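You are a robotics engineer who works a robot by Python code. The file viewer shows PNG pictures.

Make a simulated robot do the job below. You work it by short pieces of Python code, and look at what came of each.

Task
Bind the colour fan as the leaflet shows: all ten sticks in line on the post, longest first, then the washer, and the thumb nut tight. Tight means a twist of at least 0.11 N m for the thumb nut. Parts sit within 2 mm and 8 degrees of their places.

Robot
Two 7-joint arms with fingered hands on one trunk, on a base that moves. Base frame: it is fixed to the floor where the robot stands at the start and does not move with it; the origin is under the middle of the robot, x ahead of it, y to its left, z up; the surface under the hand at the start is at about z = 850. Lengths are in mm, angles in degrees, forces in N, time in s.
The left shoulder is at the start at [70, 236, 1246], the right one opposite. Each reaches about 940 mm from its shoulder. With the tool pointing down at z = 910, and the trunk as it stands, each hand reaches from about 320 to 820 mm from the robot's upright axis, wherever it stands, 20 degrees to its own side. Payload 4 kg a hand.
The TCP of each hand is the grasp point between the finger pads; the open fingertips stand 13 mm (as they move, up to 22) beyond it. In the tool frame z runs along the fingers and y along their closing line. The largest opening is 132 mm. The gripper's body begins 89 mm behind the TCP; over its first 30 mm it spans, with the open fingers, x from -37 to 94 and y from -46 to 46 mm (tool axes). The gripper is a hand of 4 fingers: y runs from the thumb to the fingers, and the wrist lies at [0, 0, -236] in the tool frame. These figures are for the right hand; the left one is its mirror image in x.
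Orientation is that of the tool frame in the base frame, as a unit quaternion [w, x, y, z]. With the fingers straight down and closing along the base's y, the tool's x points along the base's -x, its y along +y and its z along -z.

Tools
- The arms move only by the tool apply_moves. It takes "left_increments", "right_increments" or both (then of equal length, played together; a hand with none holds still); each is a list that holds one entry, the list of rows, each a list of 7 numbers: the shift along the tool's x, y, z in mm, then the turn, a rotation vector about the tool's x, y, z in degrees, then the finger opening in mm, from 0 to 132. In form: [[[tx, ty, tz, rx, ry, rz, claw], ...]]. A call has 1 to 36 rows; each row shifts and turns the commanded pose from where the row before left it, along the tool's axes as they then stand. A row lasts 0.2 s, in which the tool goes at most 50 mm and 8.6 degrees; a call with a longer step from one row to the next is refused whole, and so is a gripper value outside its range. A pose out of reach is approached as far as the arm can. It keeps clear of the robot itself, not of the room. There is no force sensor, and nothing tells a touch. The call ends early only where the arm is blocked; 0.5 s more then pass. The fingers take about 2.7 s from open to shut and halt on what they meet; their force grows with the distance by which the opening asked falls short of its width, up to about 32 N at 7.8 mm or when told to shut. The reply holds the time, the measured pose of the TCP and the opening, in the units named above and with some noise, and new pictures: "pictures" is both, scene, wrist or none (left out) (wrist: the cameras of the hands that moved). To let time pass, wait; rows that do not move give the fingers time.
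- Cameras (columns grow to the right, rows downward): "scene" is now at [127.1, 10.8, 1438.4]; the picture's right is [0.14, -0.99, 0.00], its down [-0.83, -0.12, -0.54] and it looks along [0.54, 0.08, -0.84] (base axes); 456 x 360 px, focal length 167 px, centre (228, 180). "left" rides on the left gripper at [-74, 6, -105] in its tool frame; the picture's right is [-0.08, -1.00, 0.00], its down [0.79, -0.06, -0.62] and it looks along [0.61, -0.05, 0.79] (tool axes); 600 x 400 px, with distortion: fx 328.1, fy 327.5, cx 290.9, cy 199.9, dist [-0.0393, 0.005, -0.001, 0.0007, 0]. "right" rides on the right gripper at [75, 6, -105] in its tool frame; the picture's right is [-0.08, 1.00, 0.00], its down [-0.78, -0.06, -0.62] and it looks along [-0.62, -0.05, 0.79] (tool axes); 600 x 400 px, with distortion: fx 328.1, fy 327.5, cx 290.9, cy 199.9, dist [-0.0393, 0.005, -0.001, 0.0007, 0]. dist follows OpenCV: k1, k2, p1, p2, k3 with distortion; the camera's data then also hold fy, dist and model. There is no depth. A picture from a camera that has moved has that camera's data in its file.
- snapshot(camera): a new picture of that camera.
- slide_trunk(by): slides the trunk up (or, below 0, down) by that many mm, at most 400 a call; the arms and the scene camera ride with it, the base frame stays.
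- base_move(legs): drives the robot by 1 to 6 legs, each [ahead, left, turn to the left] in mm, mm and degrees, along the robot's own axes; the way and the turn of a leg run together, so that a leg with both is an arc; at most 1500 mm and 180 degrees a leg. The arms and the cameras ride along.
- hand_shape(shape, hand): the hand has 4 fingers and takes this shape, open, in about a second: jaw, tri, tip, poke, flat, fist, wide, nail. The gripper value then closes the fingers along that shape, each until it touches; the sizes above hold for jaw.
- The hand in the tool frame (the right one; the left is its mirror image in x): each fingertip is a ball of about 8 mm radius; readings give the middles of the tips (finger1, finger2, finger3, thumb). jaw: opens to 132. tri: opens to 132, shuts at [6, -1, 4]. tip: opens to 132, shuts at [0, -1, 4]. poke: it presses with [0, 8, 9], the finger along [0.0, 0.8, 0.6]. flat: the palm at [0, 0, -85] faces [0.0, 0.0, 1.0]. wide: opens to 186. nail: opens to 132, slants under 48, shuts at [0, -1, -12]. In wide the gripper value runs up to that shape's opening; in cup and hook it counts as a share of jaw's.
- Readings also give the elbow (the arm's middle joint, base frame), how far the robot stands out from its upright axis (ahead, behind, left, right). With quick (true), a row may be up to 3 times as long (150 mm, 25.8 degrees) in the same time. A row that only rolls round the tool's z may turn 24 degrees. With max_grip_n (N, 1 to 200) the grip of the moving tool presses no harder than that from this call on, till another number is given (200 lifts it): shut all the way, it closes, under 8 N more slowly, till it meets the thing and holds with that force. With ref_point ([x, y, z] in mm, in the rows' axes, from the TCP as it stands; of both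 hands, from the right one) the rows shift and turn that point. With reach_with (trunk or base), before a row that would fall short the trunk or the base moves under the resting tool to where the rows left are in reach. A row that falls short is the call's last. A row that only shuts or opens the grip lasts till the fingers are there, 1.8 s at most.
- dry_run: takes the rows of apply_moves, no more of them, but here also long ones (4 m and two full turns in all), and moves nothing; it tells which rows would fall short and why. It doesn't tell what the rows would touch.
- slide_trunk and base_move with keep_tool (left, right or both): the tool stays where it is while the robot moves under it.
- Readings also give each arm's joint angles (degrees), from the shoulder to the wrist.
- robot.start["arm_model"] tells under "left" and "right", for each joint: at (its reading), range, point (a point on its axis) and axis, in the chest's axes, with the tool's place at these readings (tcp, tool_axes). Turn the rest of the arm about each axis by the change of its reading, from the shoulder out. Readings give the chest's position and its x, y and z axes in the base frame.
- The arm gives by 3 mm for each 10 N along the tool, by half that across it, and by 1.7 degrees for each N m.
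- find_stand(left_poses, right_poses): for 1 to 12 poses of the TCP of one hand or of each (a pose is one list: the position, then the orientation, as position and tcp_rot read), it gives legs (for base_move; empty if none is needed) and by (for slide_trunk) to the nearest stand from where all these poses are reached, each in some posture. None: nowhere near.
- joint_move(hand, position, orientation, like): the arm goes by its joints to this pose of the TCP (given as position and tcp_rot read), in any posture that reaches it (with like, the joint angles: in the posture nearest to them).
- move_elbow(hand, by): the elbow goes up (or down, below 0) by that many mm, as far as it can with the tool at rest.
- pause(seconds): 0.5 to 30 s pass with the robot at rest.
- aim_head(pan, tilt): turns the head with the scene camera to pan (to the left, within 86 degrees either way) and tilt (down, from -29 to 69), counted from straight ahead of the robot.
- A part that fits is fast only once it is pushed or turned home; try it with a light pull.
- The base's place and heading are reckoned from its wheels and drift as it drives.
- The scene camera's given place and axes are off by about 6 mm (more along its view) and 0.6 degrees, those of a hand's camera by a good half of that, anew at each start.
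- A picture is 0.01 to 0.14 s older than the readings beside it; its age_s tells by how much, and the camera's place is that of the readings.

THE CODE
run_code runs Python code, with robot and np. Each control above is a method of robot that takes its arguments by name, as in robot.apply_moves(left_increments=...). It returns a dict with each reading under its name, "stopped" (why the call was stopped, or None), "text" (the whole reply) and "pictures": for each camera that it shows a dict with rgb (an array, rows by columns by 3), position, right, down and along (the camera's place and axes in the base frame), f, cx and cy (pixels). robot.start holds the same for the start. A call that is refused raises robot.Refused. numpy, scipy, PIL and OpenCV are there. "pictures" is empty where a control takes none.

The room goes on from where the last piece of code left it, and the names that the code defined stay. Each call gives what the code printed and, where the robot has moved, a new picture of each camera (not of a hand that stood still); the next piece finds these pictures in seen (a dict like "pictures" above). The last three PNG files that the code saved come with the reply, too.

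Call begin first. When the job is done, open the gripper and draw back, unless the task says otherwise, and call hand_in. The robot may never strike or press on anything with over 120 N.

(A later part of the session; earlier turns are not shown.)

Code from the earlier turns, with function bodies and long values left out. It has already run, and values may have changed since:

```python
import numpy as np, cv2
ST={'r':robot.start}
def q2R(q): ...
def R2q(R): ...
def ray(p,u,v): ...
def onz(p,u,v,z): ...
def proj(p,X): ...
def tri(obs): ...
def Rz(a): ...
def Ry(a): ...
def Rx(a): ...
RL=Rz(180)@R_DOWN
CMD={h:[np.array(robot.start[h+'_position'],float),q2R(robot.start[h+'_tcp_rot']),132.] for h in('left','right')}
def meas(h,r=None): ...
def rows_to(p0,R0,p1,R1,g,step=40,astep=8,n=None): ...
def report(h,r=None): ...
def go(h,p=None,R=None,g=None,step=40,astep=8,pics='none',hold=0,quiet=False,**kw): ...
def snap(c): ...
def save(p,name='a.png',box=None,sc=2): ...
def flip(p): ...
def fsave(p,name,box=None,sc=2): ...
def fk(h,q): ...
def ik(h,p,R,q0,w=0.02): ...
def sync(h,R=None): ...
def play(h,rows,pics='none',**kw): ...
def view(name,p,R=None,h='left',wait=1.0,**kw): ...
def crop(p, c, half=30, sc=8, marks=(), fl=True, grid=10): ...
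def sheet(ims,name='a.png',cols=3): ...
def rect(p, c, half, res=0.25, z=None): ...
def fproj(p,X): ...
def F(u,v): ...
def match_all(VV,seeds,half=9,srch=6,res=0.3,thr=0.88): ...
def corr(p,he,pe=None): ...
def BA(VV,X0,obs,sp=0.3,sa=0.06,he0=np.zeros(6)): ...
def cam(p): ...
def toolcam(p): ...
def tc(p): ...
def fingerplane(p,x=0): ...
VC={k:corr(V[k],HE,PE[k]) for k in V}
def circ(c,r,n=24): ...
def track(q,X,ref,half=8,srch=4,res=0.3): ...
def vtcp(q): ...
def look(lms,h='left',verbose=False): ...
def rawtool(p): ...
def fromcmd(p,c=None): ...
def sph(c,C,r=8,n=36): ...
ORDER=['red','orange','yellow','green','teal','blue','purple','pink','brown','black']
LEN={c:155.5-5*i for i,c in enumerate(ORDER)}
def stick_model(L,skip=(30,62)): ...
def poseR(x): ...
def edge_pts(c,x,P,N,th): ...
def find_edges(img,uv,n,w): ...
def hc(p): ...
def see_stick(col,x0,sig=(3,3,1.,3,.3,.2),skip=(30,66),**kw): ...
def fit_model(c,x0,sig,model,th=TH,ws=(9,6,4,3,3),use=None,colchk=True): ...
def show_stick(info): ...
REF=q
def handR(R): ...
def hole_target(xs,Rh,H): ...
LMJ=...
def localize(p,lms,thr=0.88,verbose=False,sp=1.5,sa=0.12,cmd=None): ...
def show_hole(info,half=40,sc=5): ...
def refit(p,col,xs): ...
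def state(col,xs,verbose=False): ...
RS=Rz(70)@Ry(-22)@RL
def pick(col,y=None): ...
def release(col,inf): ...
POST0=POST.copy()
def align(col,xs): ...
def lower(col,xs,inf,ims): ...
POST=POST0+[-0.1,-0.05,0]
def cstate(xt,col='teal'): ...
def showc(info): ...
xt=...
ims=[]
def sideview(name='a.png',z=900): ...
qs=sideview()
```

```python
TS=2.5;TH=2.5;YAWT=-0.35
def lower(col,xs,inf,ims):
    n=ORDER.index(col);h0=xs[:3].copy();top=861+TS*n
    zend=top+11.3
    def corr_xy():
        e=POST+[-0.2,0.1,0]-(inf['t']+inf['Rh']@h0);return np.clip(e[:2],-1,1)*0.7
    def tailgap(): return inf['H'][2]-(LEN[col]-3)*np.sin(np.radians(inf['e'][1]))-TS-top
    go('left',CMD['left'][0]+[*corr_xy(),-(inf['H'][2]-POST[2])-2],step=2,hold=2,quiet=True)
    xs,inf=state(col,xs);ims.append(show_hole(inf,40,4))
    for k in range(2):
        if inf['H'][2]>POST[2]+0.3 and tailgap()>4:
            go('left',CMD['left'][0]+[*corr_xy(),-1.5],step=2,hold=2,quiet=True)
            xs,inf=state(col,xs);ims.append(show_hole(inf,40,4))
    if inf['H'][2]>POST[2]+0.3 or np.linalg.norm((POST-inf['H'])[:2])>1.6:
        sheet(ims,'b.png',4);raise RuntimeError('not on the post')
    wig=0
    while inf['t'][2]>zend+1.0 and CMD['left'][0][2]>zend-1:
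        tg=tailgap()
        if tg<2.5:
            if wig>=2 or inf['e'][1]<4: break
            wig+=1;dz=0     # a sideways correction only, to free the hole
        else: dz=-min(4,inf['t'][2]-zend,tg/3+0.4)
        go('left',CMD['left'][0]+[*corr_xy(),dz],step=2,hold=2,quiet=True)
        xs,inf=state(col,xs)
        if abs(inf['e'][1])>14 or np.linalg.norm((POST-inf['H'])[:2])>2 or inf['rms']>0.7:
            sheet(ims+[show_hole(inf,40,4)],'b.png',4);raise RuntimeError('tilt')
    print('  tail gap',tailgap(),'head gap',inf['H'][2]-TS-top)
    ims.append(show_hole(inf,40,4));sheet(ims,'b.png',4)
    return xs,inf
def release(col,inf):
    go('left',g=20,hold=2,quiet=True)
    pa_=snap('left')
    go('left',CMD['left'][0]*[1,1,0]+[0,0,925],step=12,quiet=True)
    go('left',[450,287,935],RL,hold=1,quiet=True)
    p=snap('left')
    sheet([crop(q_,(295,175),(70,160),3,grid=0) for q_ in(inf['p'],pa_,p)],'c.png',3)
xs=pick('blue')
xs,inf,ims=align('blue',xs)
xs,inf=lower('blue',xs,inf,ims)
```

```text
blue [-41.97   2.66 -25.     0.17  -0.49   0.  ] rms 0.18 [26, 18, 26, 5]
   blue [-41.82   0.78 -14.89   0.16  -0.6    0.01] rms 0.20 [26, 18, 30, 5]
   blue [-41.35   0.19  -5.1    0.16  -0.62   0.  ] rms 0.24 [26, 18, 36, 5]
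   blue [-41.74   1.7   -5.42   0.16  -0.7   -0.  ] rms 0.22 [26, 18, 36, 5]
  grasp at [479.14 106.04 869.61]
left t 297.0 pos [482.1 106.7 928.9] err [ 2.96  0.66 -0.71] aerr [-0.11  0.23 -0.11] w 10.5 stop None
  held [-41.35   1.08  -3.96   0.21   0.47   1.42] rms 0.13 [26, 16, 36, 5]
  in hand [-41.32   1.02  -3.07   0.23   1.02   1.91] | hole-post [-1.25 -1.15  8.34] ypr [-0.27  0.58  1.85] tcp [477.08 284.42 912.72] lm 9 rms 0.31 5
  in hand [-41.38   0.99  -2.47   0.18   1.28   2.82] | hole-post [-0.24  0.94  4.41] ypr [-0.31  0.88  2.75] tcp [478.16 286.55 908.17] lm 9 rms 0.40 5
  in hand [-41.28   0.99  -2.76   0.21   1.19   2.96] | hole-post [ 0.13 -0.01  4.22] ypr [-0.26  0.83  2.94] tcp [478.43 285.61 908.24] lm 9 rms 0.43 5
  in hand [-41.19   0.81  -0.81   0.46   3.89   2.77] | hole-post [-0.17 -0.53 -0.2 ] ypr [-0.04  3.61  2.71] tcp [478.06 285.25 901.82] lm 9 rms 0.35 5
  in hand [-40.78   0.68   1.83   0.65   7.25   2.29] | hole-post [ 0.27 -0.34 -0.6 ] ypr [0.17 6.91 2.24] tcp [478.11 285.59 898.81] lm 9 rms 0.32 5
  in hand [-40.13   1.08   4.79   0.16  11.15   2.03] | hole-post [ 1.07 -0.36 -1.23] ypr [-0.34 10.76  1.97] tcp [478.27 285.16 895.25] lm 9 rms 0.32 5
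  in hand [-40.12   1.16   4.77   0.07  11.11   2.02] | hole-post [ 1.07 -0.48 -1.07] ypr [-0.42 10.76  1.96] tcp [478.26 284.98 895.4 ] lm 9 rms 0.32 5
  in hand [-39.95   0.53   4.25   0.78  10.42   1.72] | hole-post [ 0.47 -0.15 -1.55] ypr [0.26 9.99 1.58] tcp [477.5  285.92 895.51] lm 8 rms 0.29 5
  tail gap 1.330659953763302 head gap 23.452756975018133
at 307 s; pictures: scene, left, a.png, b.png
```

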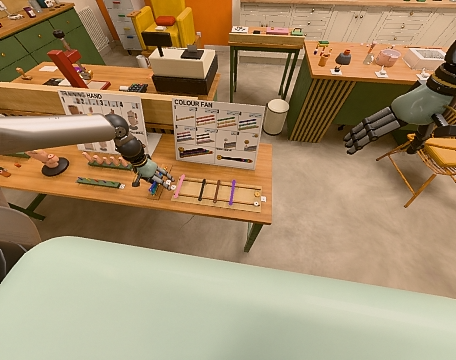

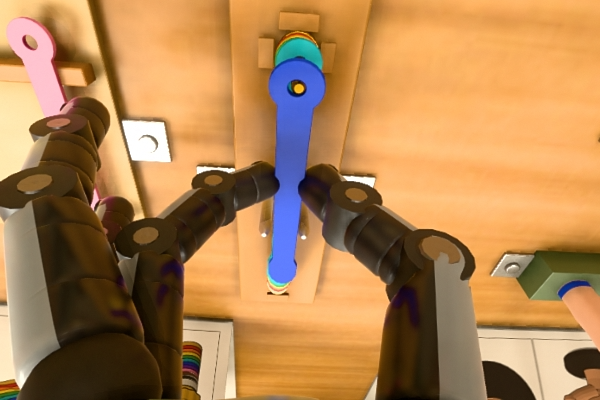

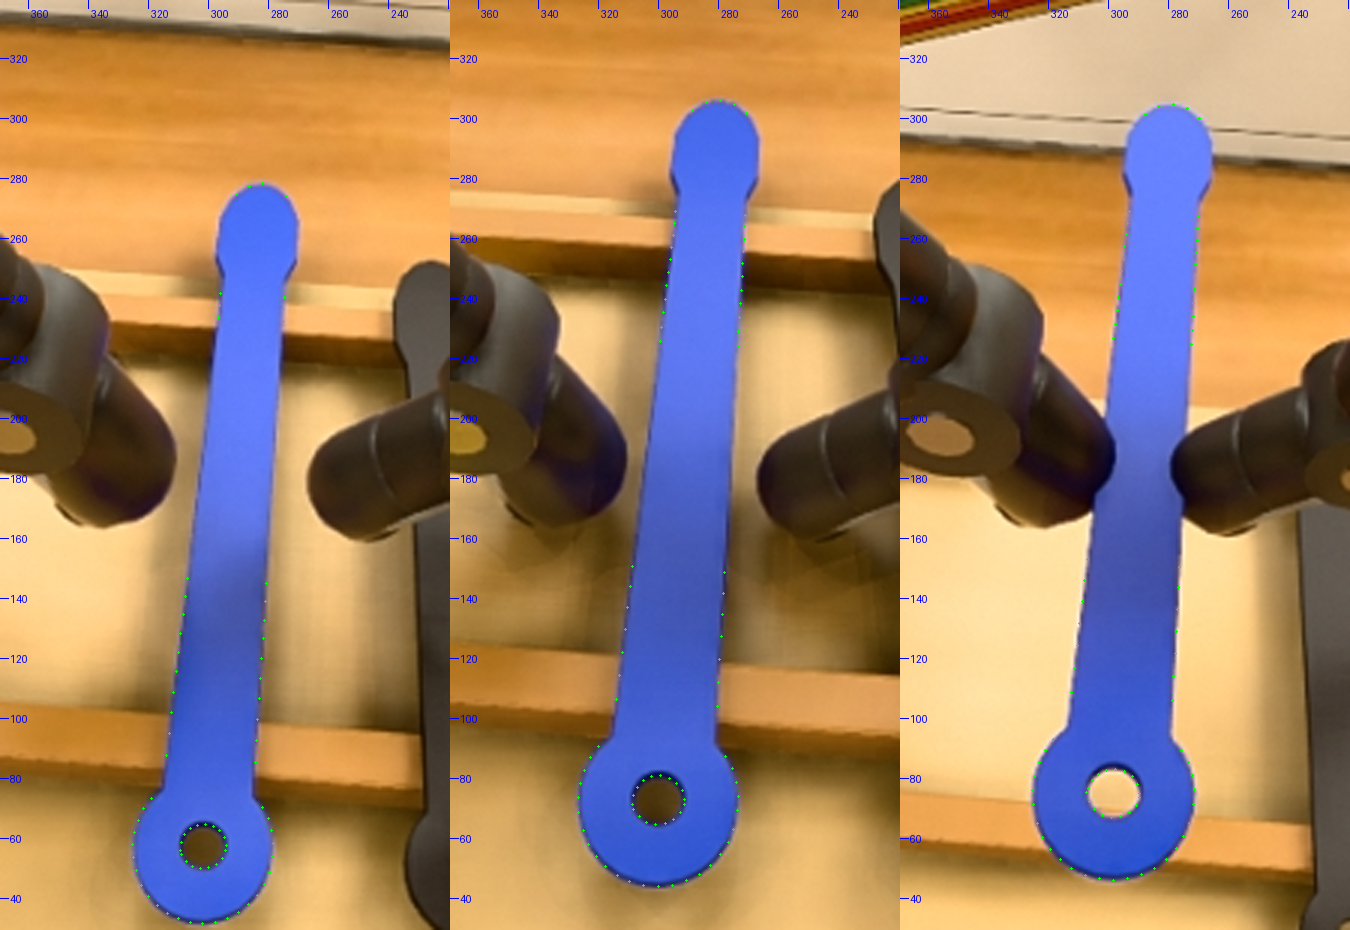

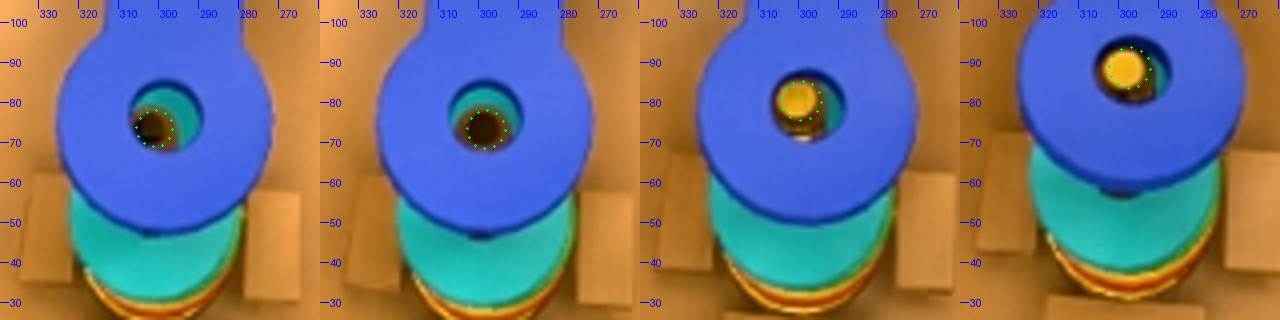

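```python
ims=[]
for k in range(3):
    e=np.clip((POST-inf['H'])[:2]+[-0.3,0.15],-0.9,0.9)
    go('left',CMD['left'][0]+[*e,0],step=2,hold=2,quiet=True);xs,inf=state('blue',xs);ims.append(show_hole(inf,40,4))
    if inf['e'][1]<7: break
sheet(ims,'a.png',3)
```

```text
in hand [-39.59   0.52   4.97   0.8   11.41   2.72] | hole-post [ 0.52 -0.2  -1.4 ] ypr [ 0.31 11.08  2.65] tcp [477.18 285.9  894.86] lm 8 rms 0.28 5
  in hand [-39.44   0.51   4.79   0.81  11.24   2.82] | hole-post [ 0.39 -0.21 -1.39] ypr [ 0.31 10.89  2.75] tcp [476.91 285.89 895.06] lm 8 rms 0.28 5
  in hand [-39.45   0.45   4.78   0.54  11.08   3.11] | hole-post [ 0.15  0.18 -1.13] ypr [-0.01 10.72  3.02] tcp [476.67 286.3  895.34] lm 8 rms 0.31 5
at 309 s; pictures: scene, a.png
```

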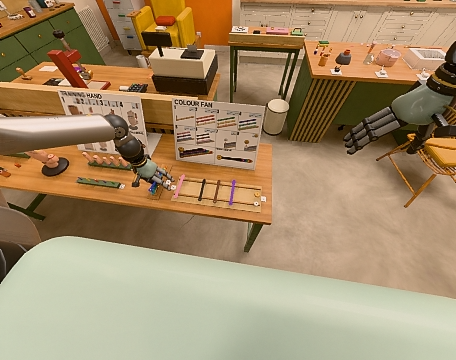

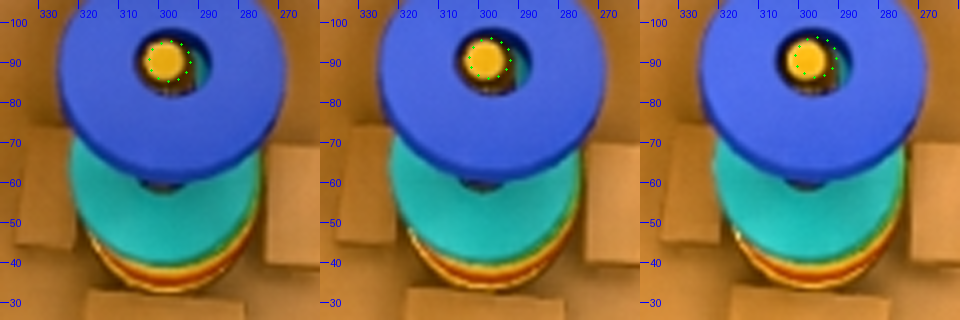

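```python
ims=[]
for k in range(3):
    go('left',CMD['left'][0]+[0.25,0.55,0],step=2,hold=2,quiet=True);xs,inf=state('blue',xs);ims.append(show_hole(inf,30,6))
    if inf['e'][1]<7: break
sheet(ims,'a.png',3)
```

```text
in hand [-39.41   0.46   4.73   0.51  11.07   3.19] | hole-post [ 0.14  0.17 -1.27] ypr [-0.02 10.62  3.11] tcp [476.63 286.29 895.31] lm 8 rms 0.29 5
  in hand [-39.35   0.3    5.05   0.16  11.17   3.34] | hole-post [ 0.27  0.59 -1.18] ypr [-0.41 10.73  3.34] tcp [476.7  286.86 895.08] lm 7 rms 0.30 5
  in hand [-39.32   0.25   5.     0.13  11.15   3.52] | hole-post [ 0.29  0.65 -1.33] ypr [-0.46 10.68  3.49] tcp [476.7  286.95 894.99] lm 7 rms 0.28 5
at 311 s; pictures: scene, a.png
```

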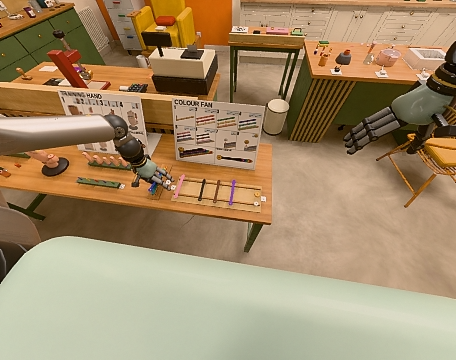

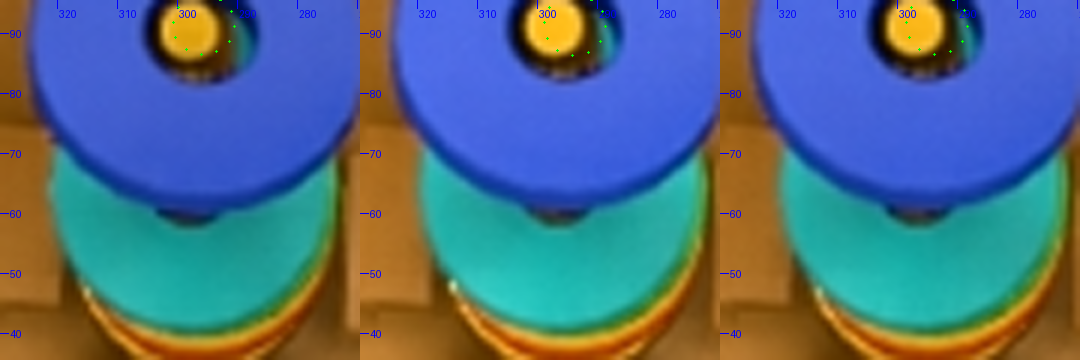

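```python
go('left',CMD['left'][0]+[0,-1.2,0],step=2,hold=2,quiet=True);xs,inf=state('blue',xs)
go('left',g=12,hold=1,quiet=True);p1=snap('left')
release('blue',inf)
sheet([crop(p1,(295,175),(70,160),3,grid=0)],'a.png',1)
```

```text
in hand [-39.3    0.25   4.98   0.11  11.12   3.64] | hole-post [ 0.29  0.69 -1.31] ypr [-0.45 10.67  3.58] tcp [476.68 287.01 895.01] lm 8 rms 0.31 5
at 316 s; pictures: scene, left, c.png, a.png
```

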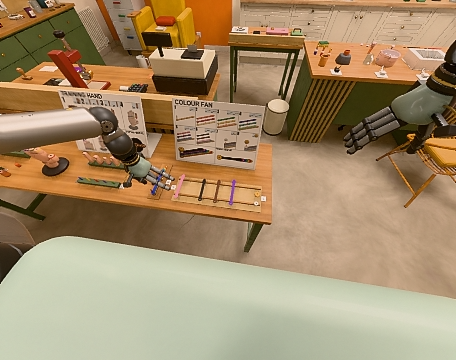

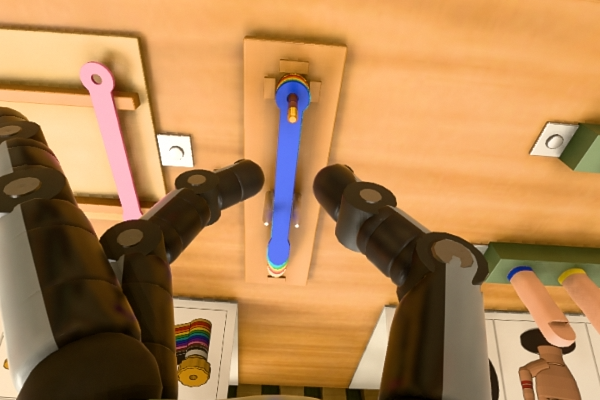

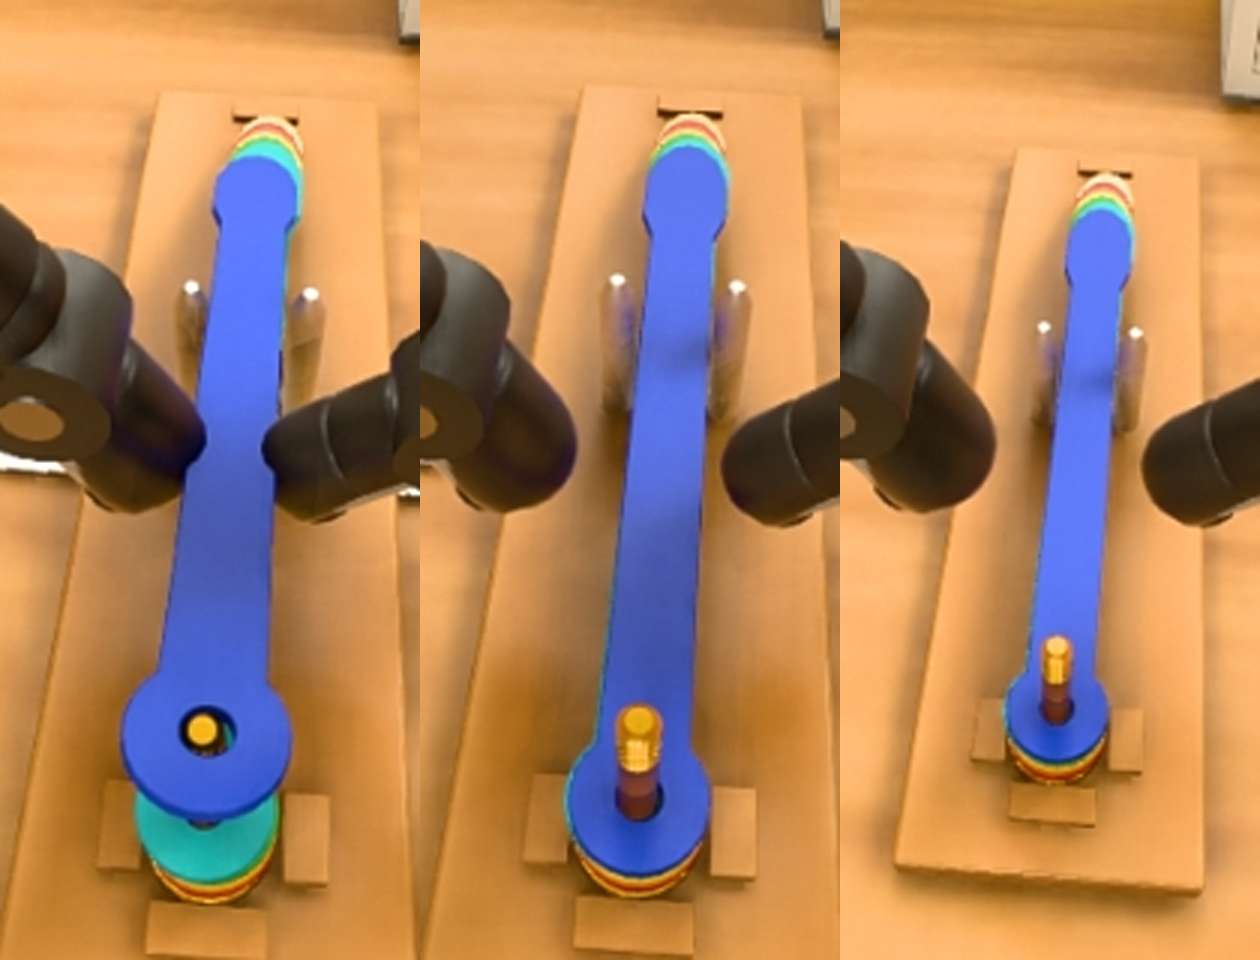

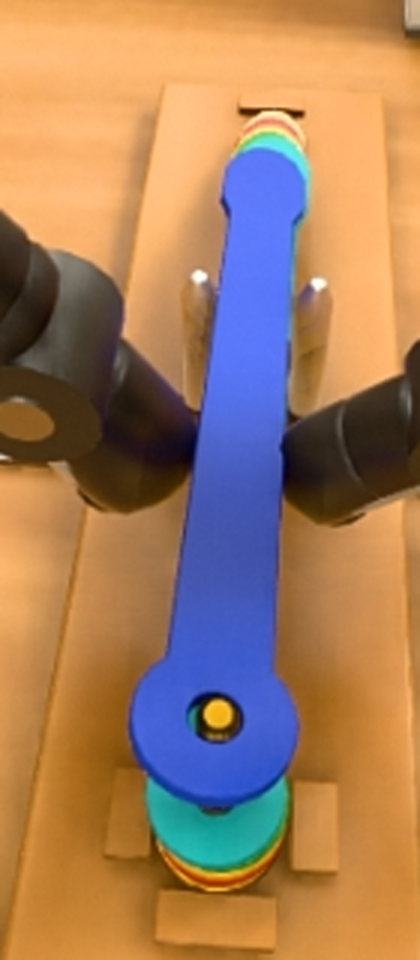

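```python
def find_post(qq,guess=None):
    g=POST0 if guess is None else guess
    a=np.radians(np.arange(-100,101,12.5));P=np.c_[2.3*np.cos(a),2.3*np.sin(a),0*a];N=np.c_[np.cos(a),np.sin(a),0*a]
    P2=np.array([[0,s*2.35,-z] for s in(1,-1) for z in(2,4,6,8)]);N2=np.array([[0,s,0.] for s in(1,-1) for z in(2,4,6,8)])
    model=(np.vstack([P,P2]),np.vstack([N,N2]),np.zeros(len(P)+len(P2),int))
    x,info=fit_model(qq,[g[0],g[1],900.2,0,0,0],(2,2,.05,.01,.01,.01),model,th=0,ws=(4,3,2.5),colchk=False)
    return x[:3],info
for nm,qq in(('ref',REF),('j1',VC['j1'])):
    x,info=find_post(qq);print(nm,x,info['rms'],info['bias'])
def post_now(show='a.png'):
    go('left',[462,287,922],RL,hold=2,quiet=True)
    p=snap('left');qq=localize(p,LMJ,cmd=CMD['left'][:2],verbose=True);x,info=find_post(qq);print('post',x,info['rms'],info['bias'])
    if show: sheet([crop(qq,fproj(qq,POST0-[0,0,15])[0],45,8,[info['uv'],(fproj(qq,circ(POST0,1.6,12)),(255,0,0))])],show,1)
    return x
x=post_now()
```

```text
ref [437.46 286.82 900.2 ] 0.6001688218695628 [0.29, 0, 0, 0]
j1 [437.47 286.93 900.2 ] 0.20187333436501495 [0.12, 0, 0, 0]
  lm [3, 5, 6, 7, 8, 11] pe [-0.35 -0.86  0.1  -0.01  0.02 -0.03] res [0.3 0.2 0.1 0.  0.5 0.1]
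post [436.55 287.21 900.2 ] 0.11215945869783746 [0.01, 0, 0, 0]
at 317 s; pictures: scene, left, a.png
```

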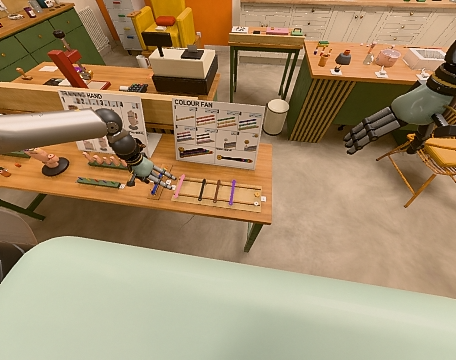

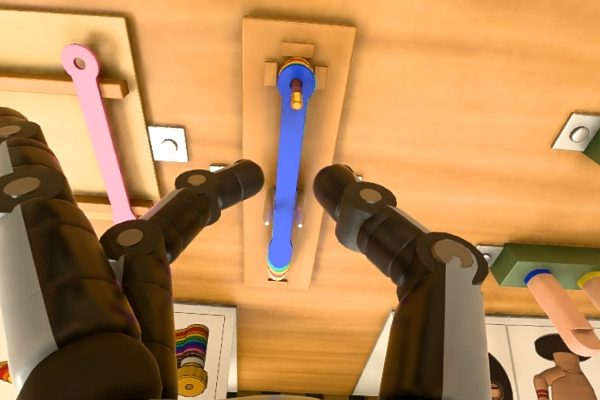

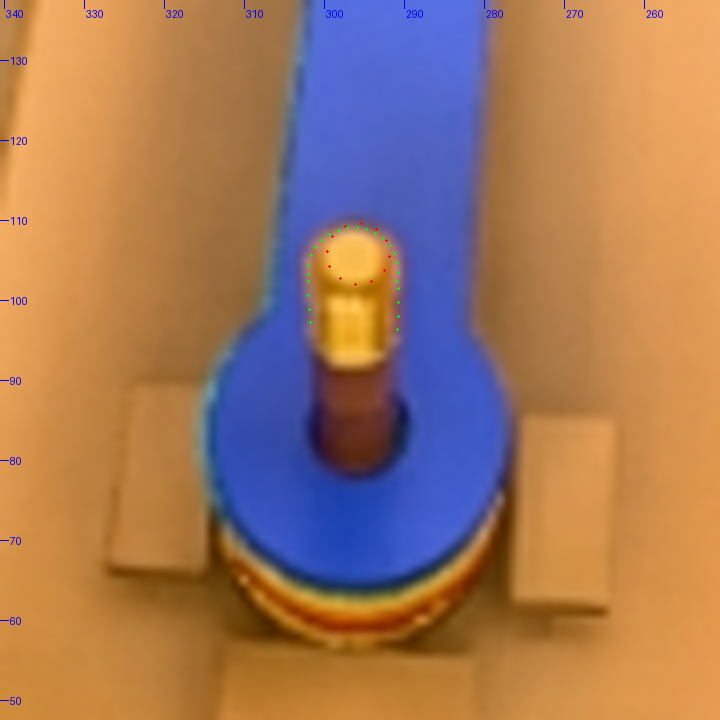

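```python
POST=np.array([436.75,287.2,901.])
xs=pick('purple',-73)
xs,inf,ims=align('purple',xs)
xs,inf=lower('purple',xs,inf,ims)
```

```text
purple [-41.69   2.62 -26.99  -0.16  -0.53  -0.01] rms 0.28 [26, 18, 22, 5]
   purple [-42.09   1.09 -15.36  -0.18  -0.85  -0.02] rms 0.29 [26, 18, 26, 5]
   purple [-41.76   1.07  -5.54  -0.2   -0.77  -0.02] rms 0.34 [26, 18, 32, 5]
  grasp at [479.25 -73.15 868.94]
left t 325.1 pos [481.1 -74.7 928.4] err [ 1.85 -1.55 -0.54] aerr [-0.11  0.11  0.11] w 9.0 stop None
  held [-41.81   1.95  -3.65  -0.41   0.69   1.29] rms 0.20 [26, 14, 32, 5]
  in hand [-41.23   1.9   -3.17  -0.38   1.34   1.95] | hole-post [-1.32 -0.41  8.05] ypr [-0.35  0.58  2.13] tcp [476.61 284.89 912.76] lm 9 rms 0.34 5
  in hand [-41.23   1.9   -3.36  -0.38   1.26   2.29] | hole-post [ 0.36 -0.71  3.83] ypr [-0.37  0.55  2.48] tcp [478.29 284.58 908.7 ] lm 9 rms 0.35 5
  in hand [-41.28   1.85  -3.05  -0.36   1.38   3.24] | hole-post [0.17 0.36 4.14] ypr [-0.33  0.64  3.46] tcp [478.16 285.72 908.72] lm 9 rms 0.45 5
  in hand [-40.77   1.73  -1.29  -0.08   4.53   2.78] | hole-post [-0.08  1.03 -0.49] ypr [-0.11  3.92  2.97] tcp [477.43 286.47 902.23] lm 9 rms 0.35 5
  in hand [-40.37   1.61   1.93   0.01   8.45   3.19] | hole-post [-0.45  0.12  0.01] ypr [0.01 7.75 3.37] tcp [476.69 285.7  899.56] lm 9 rms 0.39 5
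  in hand [-40.27   1.78   0.04  -0.26   5.96   3.24] | hole-post [ 1.31 -0.36 -4.72] ypr [-0.24  5.2   3.41] tcp [478.33 285.06 896.77] lm 9 rms 0.42 5
  in hand [-39.74   1.31   1.85   0.17   8.22   1.75] | hole-post [ 1.42 -0.07 -4.73] ypr [0.14 7.51 1.9 ] tcp [477.93 285.79 894.92] lm 9 rms 0.36 5
  in hand [-39.74   1.36   2.04   0.08   8.44   1.99] | hole-post [ 1.24  0.02 -4.41] ypr [0.11 7.76 2.18] tcp [477.75 285.86 895.01] lm 9 rms 0.37 5
  in hand [-39.51   1.68   1.93  -0.21   8.65   2.62] | hole-post [ 0.98 -0.51 -4.51] ypr [-0.13  8.04  2.88] tcp [477.26 285.04 894.98] lm 8 rms 0.39 5
  tail gap 0.8613442943792506 head gap 17.989763947324718
at 337 s; pictures: scene, left, a.png, b.png
```

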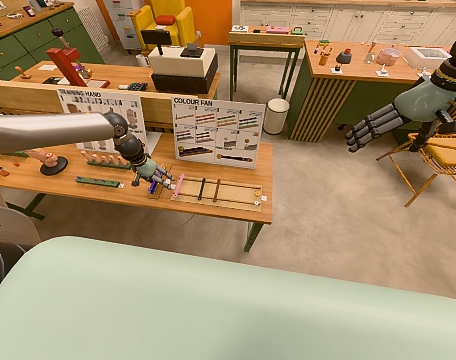

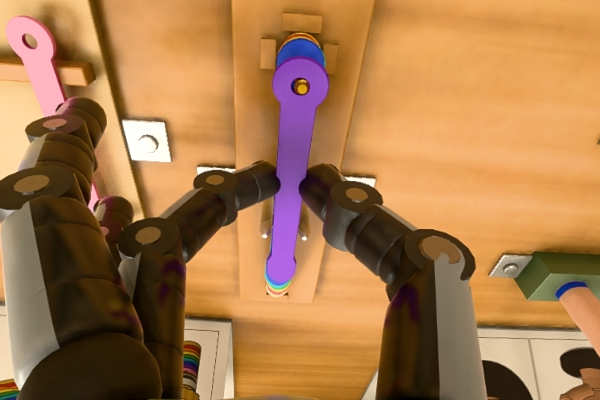

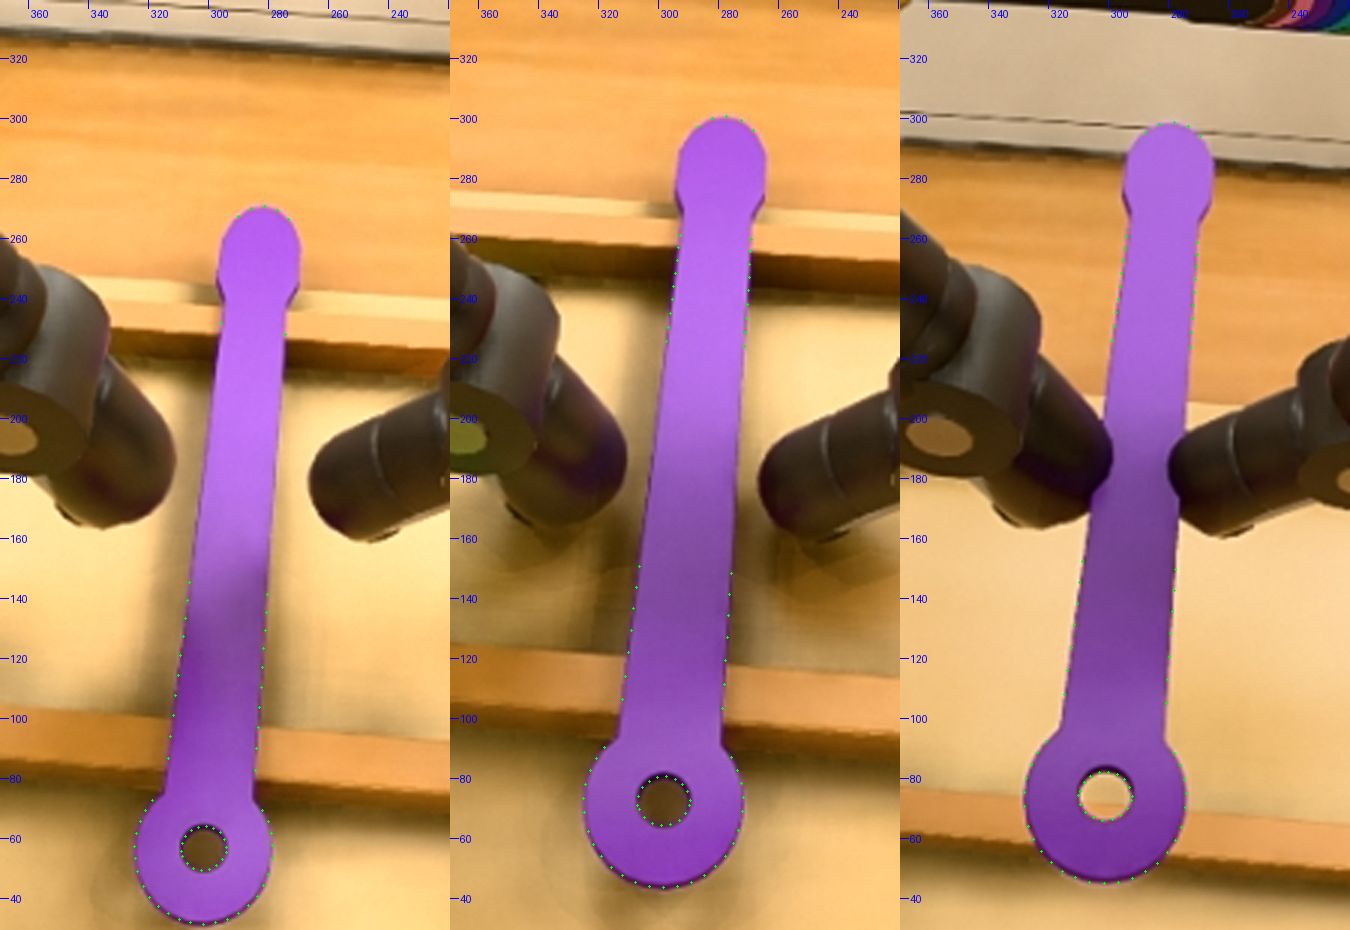

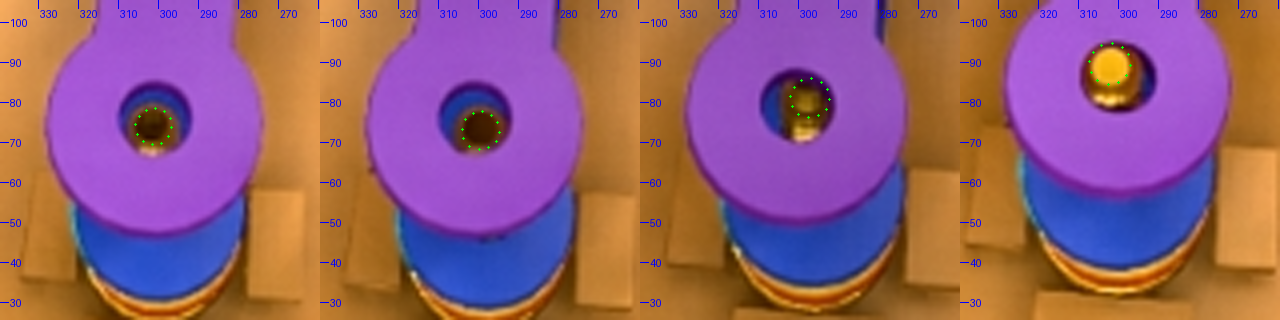

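```python
release('purple',inf)
x=post_now('b.png');POST=np.array([x[0]+0.15,x[1],901.])
xs=pick('pink')
```

```text
lm [3, 5, 6, 7, 11] pe [-0.04 -0.17  0.18 -0.02  0.07 -0.08] res [0.2 0.3 0.1 0.2 0.1]
post [436.54 287.25 900.2 ] 0.13174428608555794 [-0.02, 0, 0, 0]
   pink [-41.22   1.53 -24.62  -0.66  -0.99  -0.01] rms 0.17 [26, 18, 20, 5]
   pink [-42.86   2.04 -14.73  -0.67  -1.01   0.01] rms 0.18 [26, 18, 22, 5]
   pink [-41.8    1.22  -5.89  -0.68  -1.02   0.01] rms 0.21 [26, 18, 28, 5]
  grasp at [479.26 178.82 869.57]
left t 349.8 pos [479.4 178.1 929.7] err [ 0.14 -0.72  0.13] aerr [0.11 0.11 0.11] w 9.8 stop None
  held [-42.62   0.89  -1.26   3.5    3.85  -4.48] rms 0.94 [5, 5, 12, 5]
at 350 s; pictures: scene, left, c.png, b.png, a.png
```

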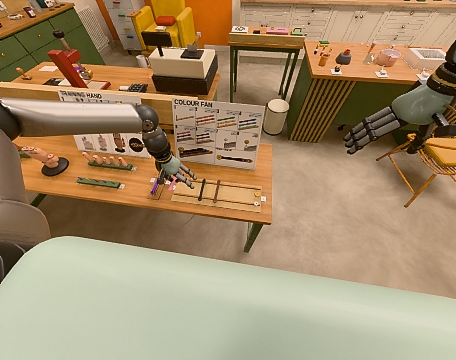

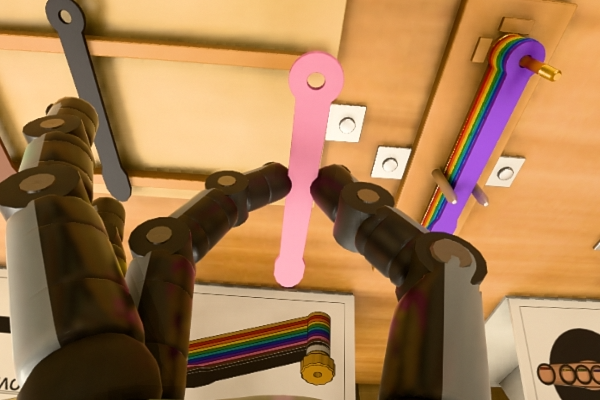

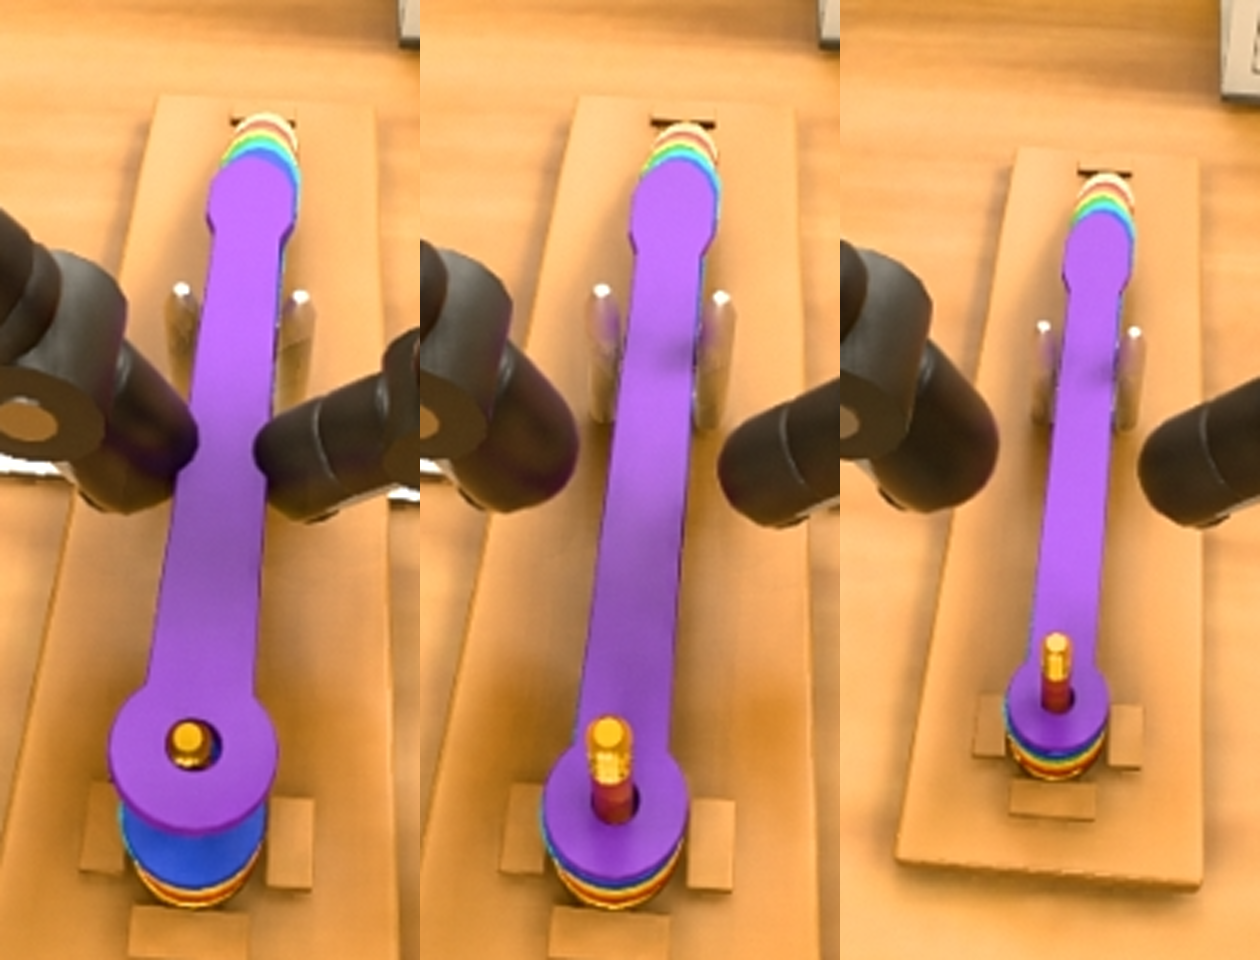

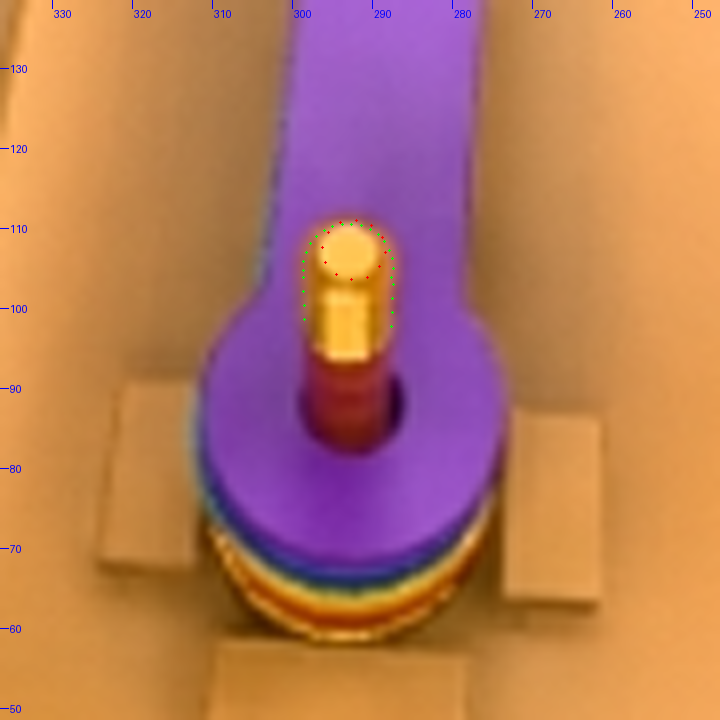

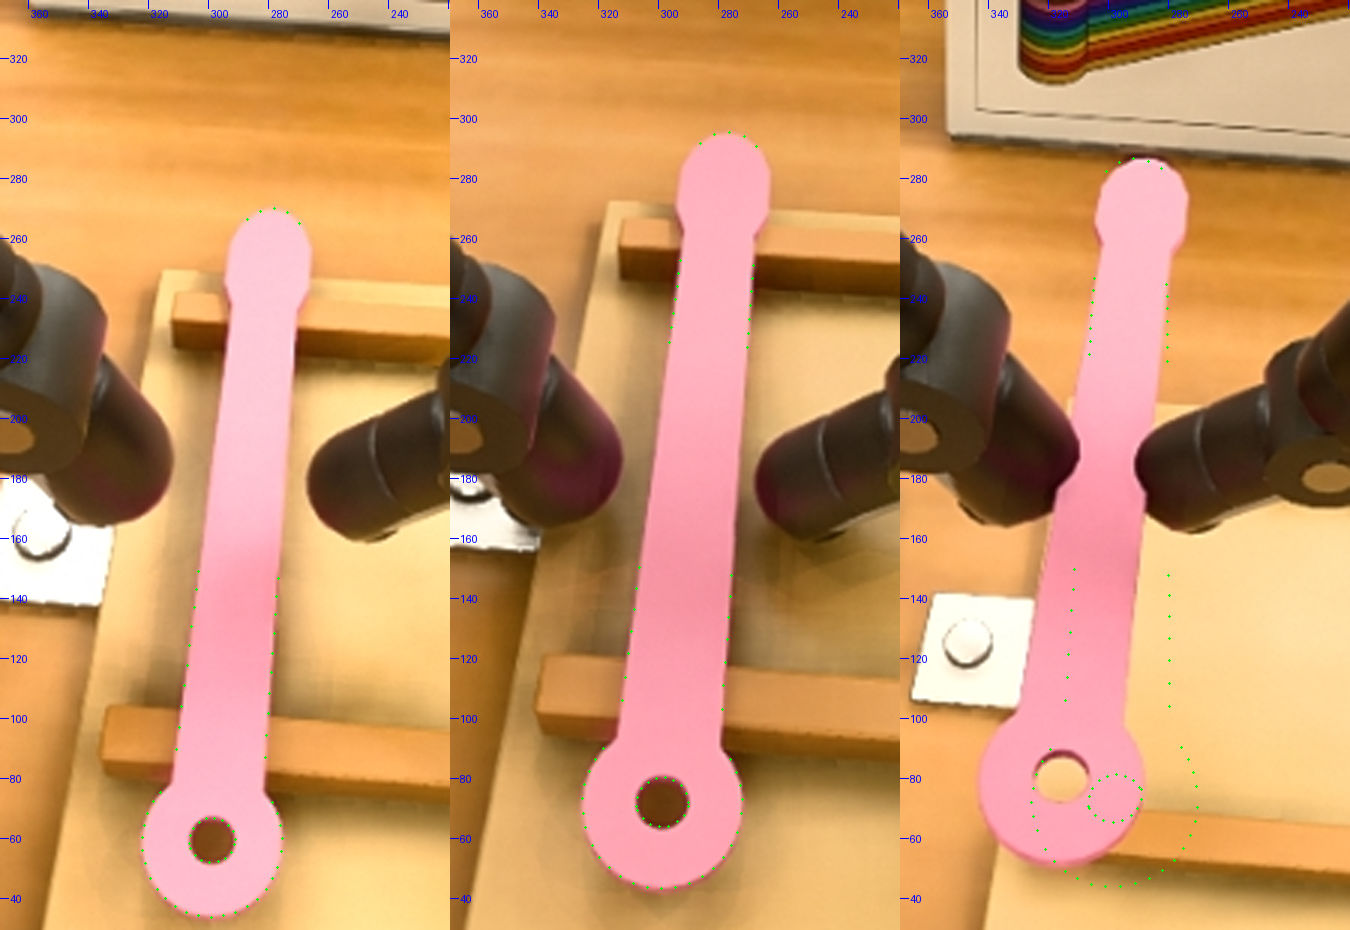

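```python
def init_from_px(p,uh,ut,zh=-2.5,zt=-6):
    H=onz(hc(p),*uh,zh);T=onz(hc(p),*ut,zt);d=T-H
    return np.array([*H,np.degrees(np.arctan2(d[1],d[0])),-np.degrees(np.arctan2(d[2],np.hypot(*d[:2]))),0])
p=snap('left');xs,info=refit(p,'pink',init_from_px(p,(315.5,80.5),(288,287)));print(xs,info['rms'],info['n'],ST['r']['left_fingertips'])
ST['r']=robot.pause(seconds=1.5)
p=snap('left');xs,info=refit(p,'pink',xs);print(xs,info['rms'],info['n'],ST['r']['left_fingertips']);info['p']=p
sheet([show_stick(info)],'a.png',1)
```

```text
[-40.91   6.9   -1.17  -0.73   4.36   0.19] 0.32482993620142947 [26, 18, 28, 5] [[-22.6, 81.0, 2.9], [0.7, 6.5, 3.1], [22.2, 81.3, 3.4], [-0.1, -17.9, 2.8]]
[-40.92   6.88  -1.1   -0.72   4.4    0.25] 0.3370870933995961 [26, 18, 28, 5] [[-23.2, 79.9, 3.0], [0.7, 6.5, 3.1], [23.5, 79.9, 2.8], [-0.1, -17.9, 2.8]]
at 351 s; pictures: scene, a.png
```

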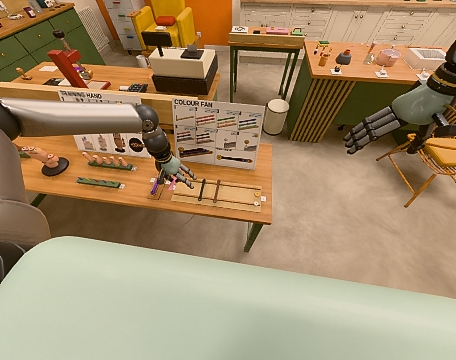

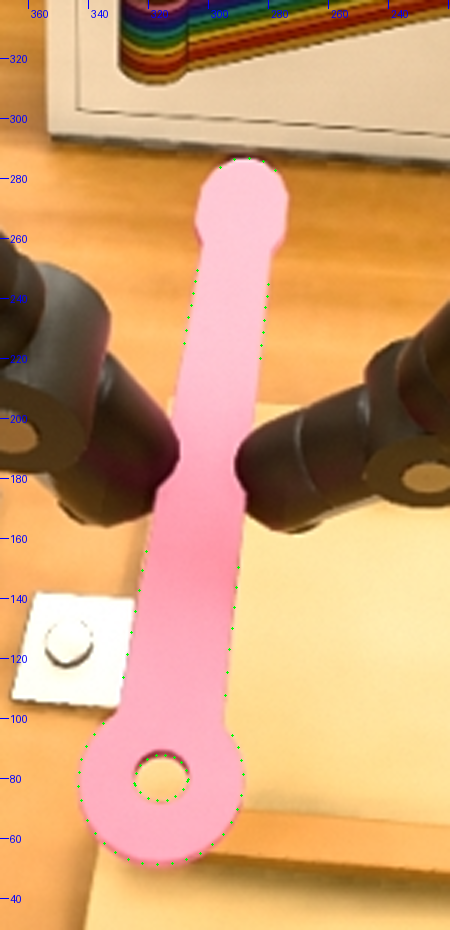

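```python
def release(col,inf,g=22):
    go('left',g=g,hold=2,quiet=True)
    pa_=snap('left')
    go('left',CMD['left'][0]*[1,1,0]+[0,0,925],step=12,quiet=True)
    go('left',[450,287,935],RL,hold=1,quiet=True)
    p=snap('left')
    sheet([crop(q_,(295,175),(70,160),3,grid=0) for q_ in(inf['p'],pa_,p)],'c.png',3)
xs,inf,ims=align('pink',xs)
xs,inf=lower('pink',xs,inf,ims)
```

```text
in hand [-41.13   6.48  -0.33  -0.66   4.86   0.87] | hole-post [-1.72 -0.06  9.06] ypr [-0.18  1.12  1.01] tcp [476.05 281.04 913.06] lm 9 rms 0.29 5
  in hand [-41.09   6.48  -0.39  -0.64   4.85   1.18] | hole-post [-0.5   0.27  4.03] ypr [-0.15  1.1   1.32] tcp [477.22 281.38 908.1 ] lm 9 rms 0.30 5
  in hand [-41.01   6.39   0.82  -0.52   6.35   1.34] | hole-post [-0.14 -0.1  -0.28] ypr [-0.03  2.55  1.43] tcp [477.57 281.1  902.62] lm 9 rms 0.23 5
  in hand [-40.26   5.97   5.45  -0.04  11.96   1.66] | hole-post [-0.54 -0.28  0.93] ypr [0.5  8.28 1.78] tcp [476.73 281.37 899.06] lm 9 rms 0.22 5
  in hand [-39.68   5.99   6.9   -0.05  14.     2.4 ] | hole-post [ 0.29 -1.17  0.49] ypr [ 0.48 10.36  2.54] tcp [477.07 280.45 897.11] lm 9 rms 0.22 5
  in hand [-40.07   6.05   5.76  -0.13  12.52   2.21] | hole-post [ 0.98 -0.7  -0.47] ypr [0.36 8.9  2.31] tcp [478.08 280.84 897.3 ] lm 9 rms 0.19 5
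  in hand [-39.73   6.09   6.82  -0.31  13.91   2.05] | hole-post [0.78 0.16 0.14] ypr [ 0.16 10.29  2.12] tcp [477.6  281.63 896.83] lm 9 rms 0.23 5
  tail gap -0.8476055912429956 head gap 20.135678624780212
at 360 s; pictures: scene, left, b.png
```

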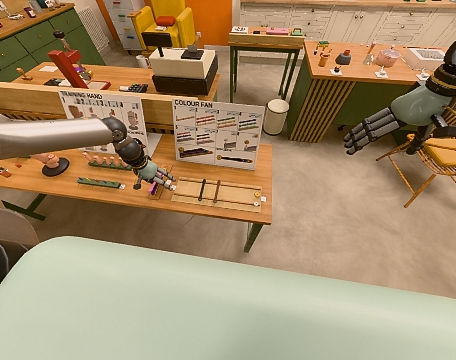

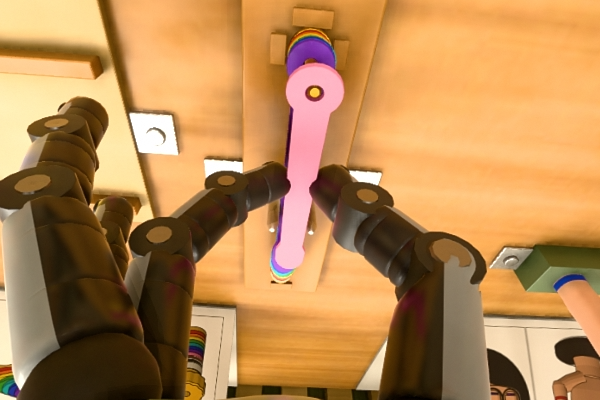

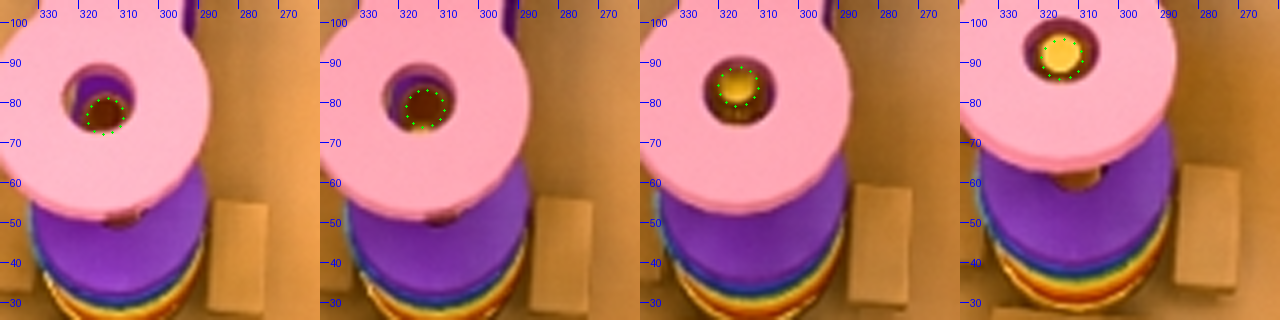

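```python
go('left',CMD['left'][0]+[0,0,6],step=1.5,hold=1,quiet=True);xs,inf=state('pink',xs)
go('left',CMD['left'][0]+[0,0,8],step=2,hold=1,quiet=True);xs,inf=state('pink',xs)
ims=[crop(inf['p'],(300,175),(70,160),3,grid=0)]
go('left',CMD['left'][0]*[1,1,0]+[0,0,930],step=8,quiet=True)
Rl=Rz(-xs[3])@Ry(-min(xs[4],6))
go('left',[479,150,930],Rl@RL,step=35,quiet=True)
go('left',[479,150,875],step=10,hold=2)
p=snap('left');xs,info=refit(p,'pink',xs);print(xs,info['rms'],info['n']);info['p']=p;ims.append(crop(p,(300,175),(70,160),3,grid=0))
go('left',g=5,hold=4);print(ST['r']['left_fingertips'])
p=snap('left');ims.append(crop(p,(300,175),(70,160),3,grid=0))
sheet(ims,'a.png',3)
```

```text
in hand [-41.04   6.15   1.84  -0.37   7.27   1.84] | hole-post [-0.54  0.32  0.6 ] ypr [0.14 3.52 1.96] tcp [477.28 281.77 902.45] lm 9 rms 0.26 5
  in hand [-40.93   6.18   1.34  -0.41   7.02   1.94] | hole-post [-0.22 -0.31  7.59] ypr [0.08 3.24 2.03] tcp [477.46 281.1  909.94] lm 9 rms 0.27 5
left t 366.6 pos [479.2 150.  877.3] err [ 0.2 -0.   2.3] aerr [-0.26  0.04  0.15] w 9.8 stop None
[-40.31   6.18   1.17  -0.29   7.24   1.05] 0.4193599680432304 [26, 18, 28, 5]
left t 367.8 pos [479.3 149.9 877. ] err [ 0.3 -0.1  2. ] aerr [-0.37  0.04  0.14] w 8.6 stop None
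[[-22.3, 79.3, 2.7], [-0.1, 7.2, 4.2], [23.3, 78.1, 2.9], [-0.2, -16.8, 3.5]]
at 368 s; pictures: scene, left, a.png
```

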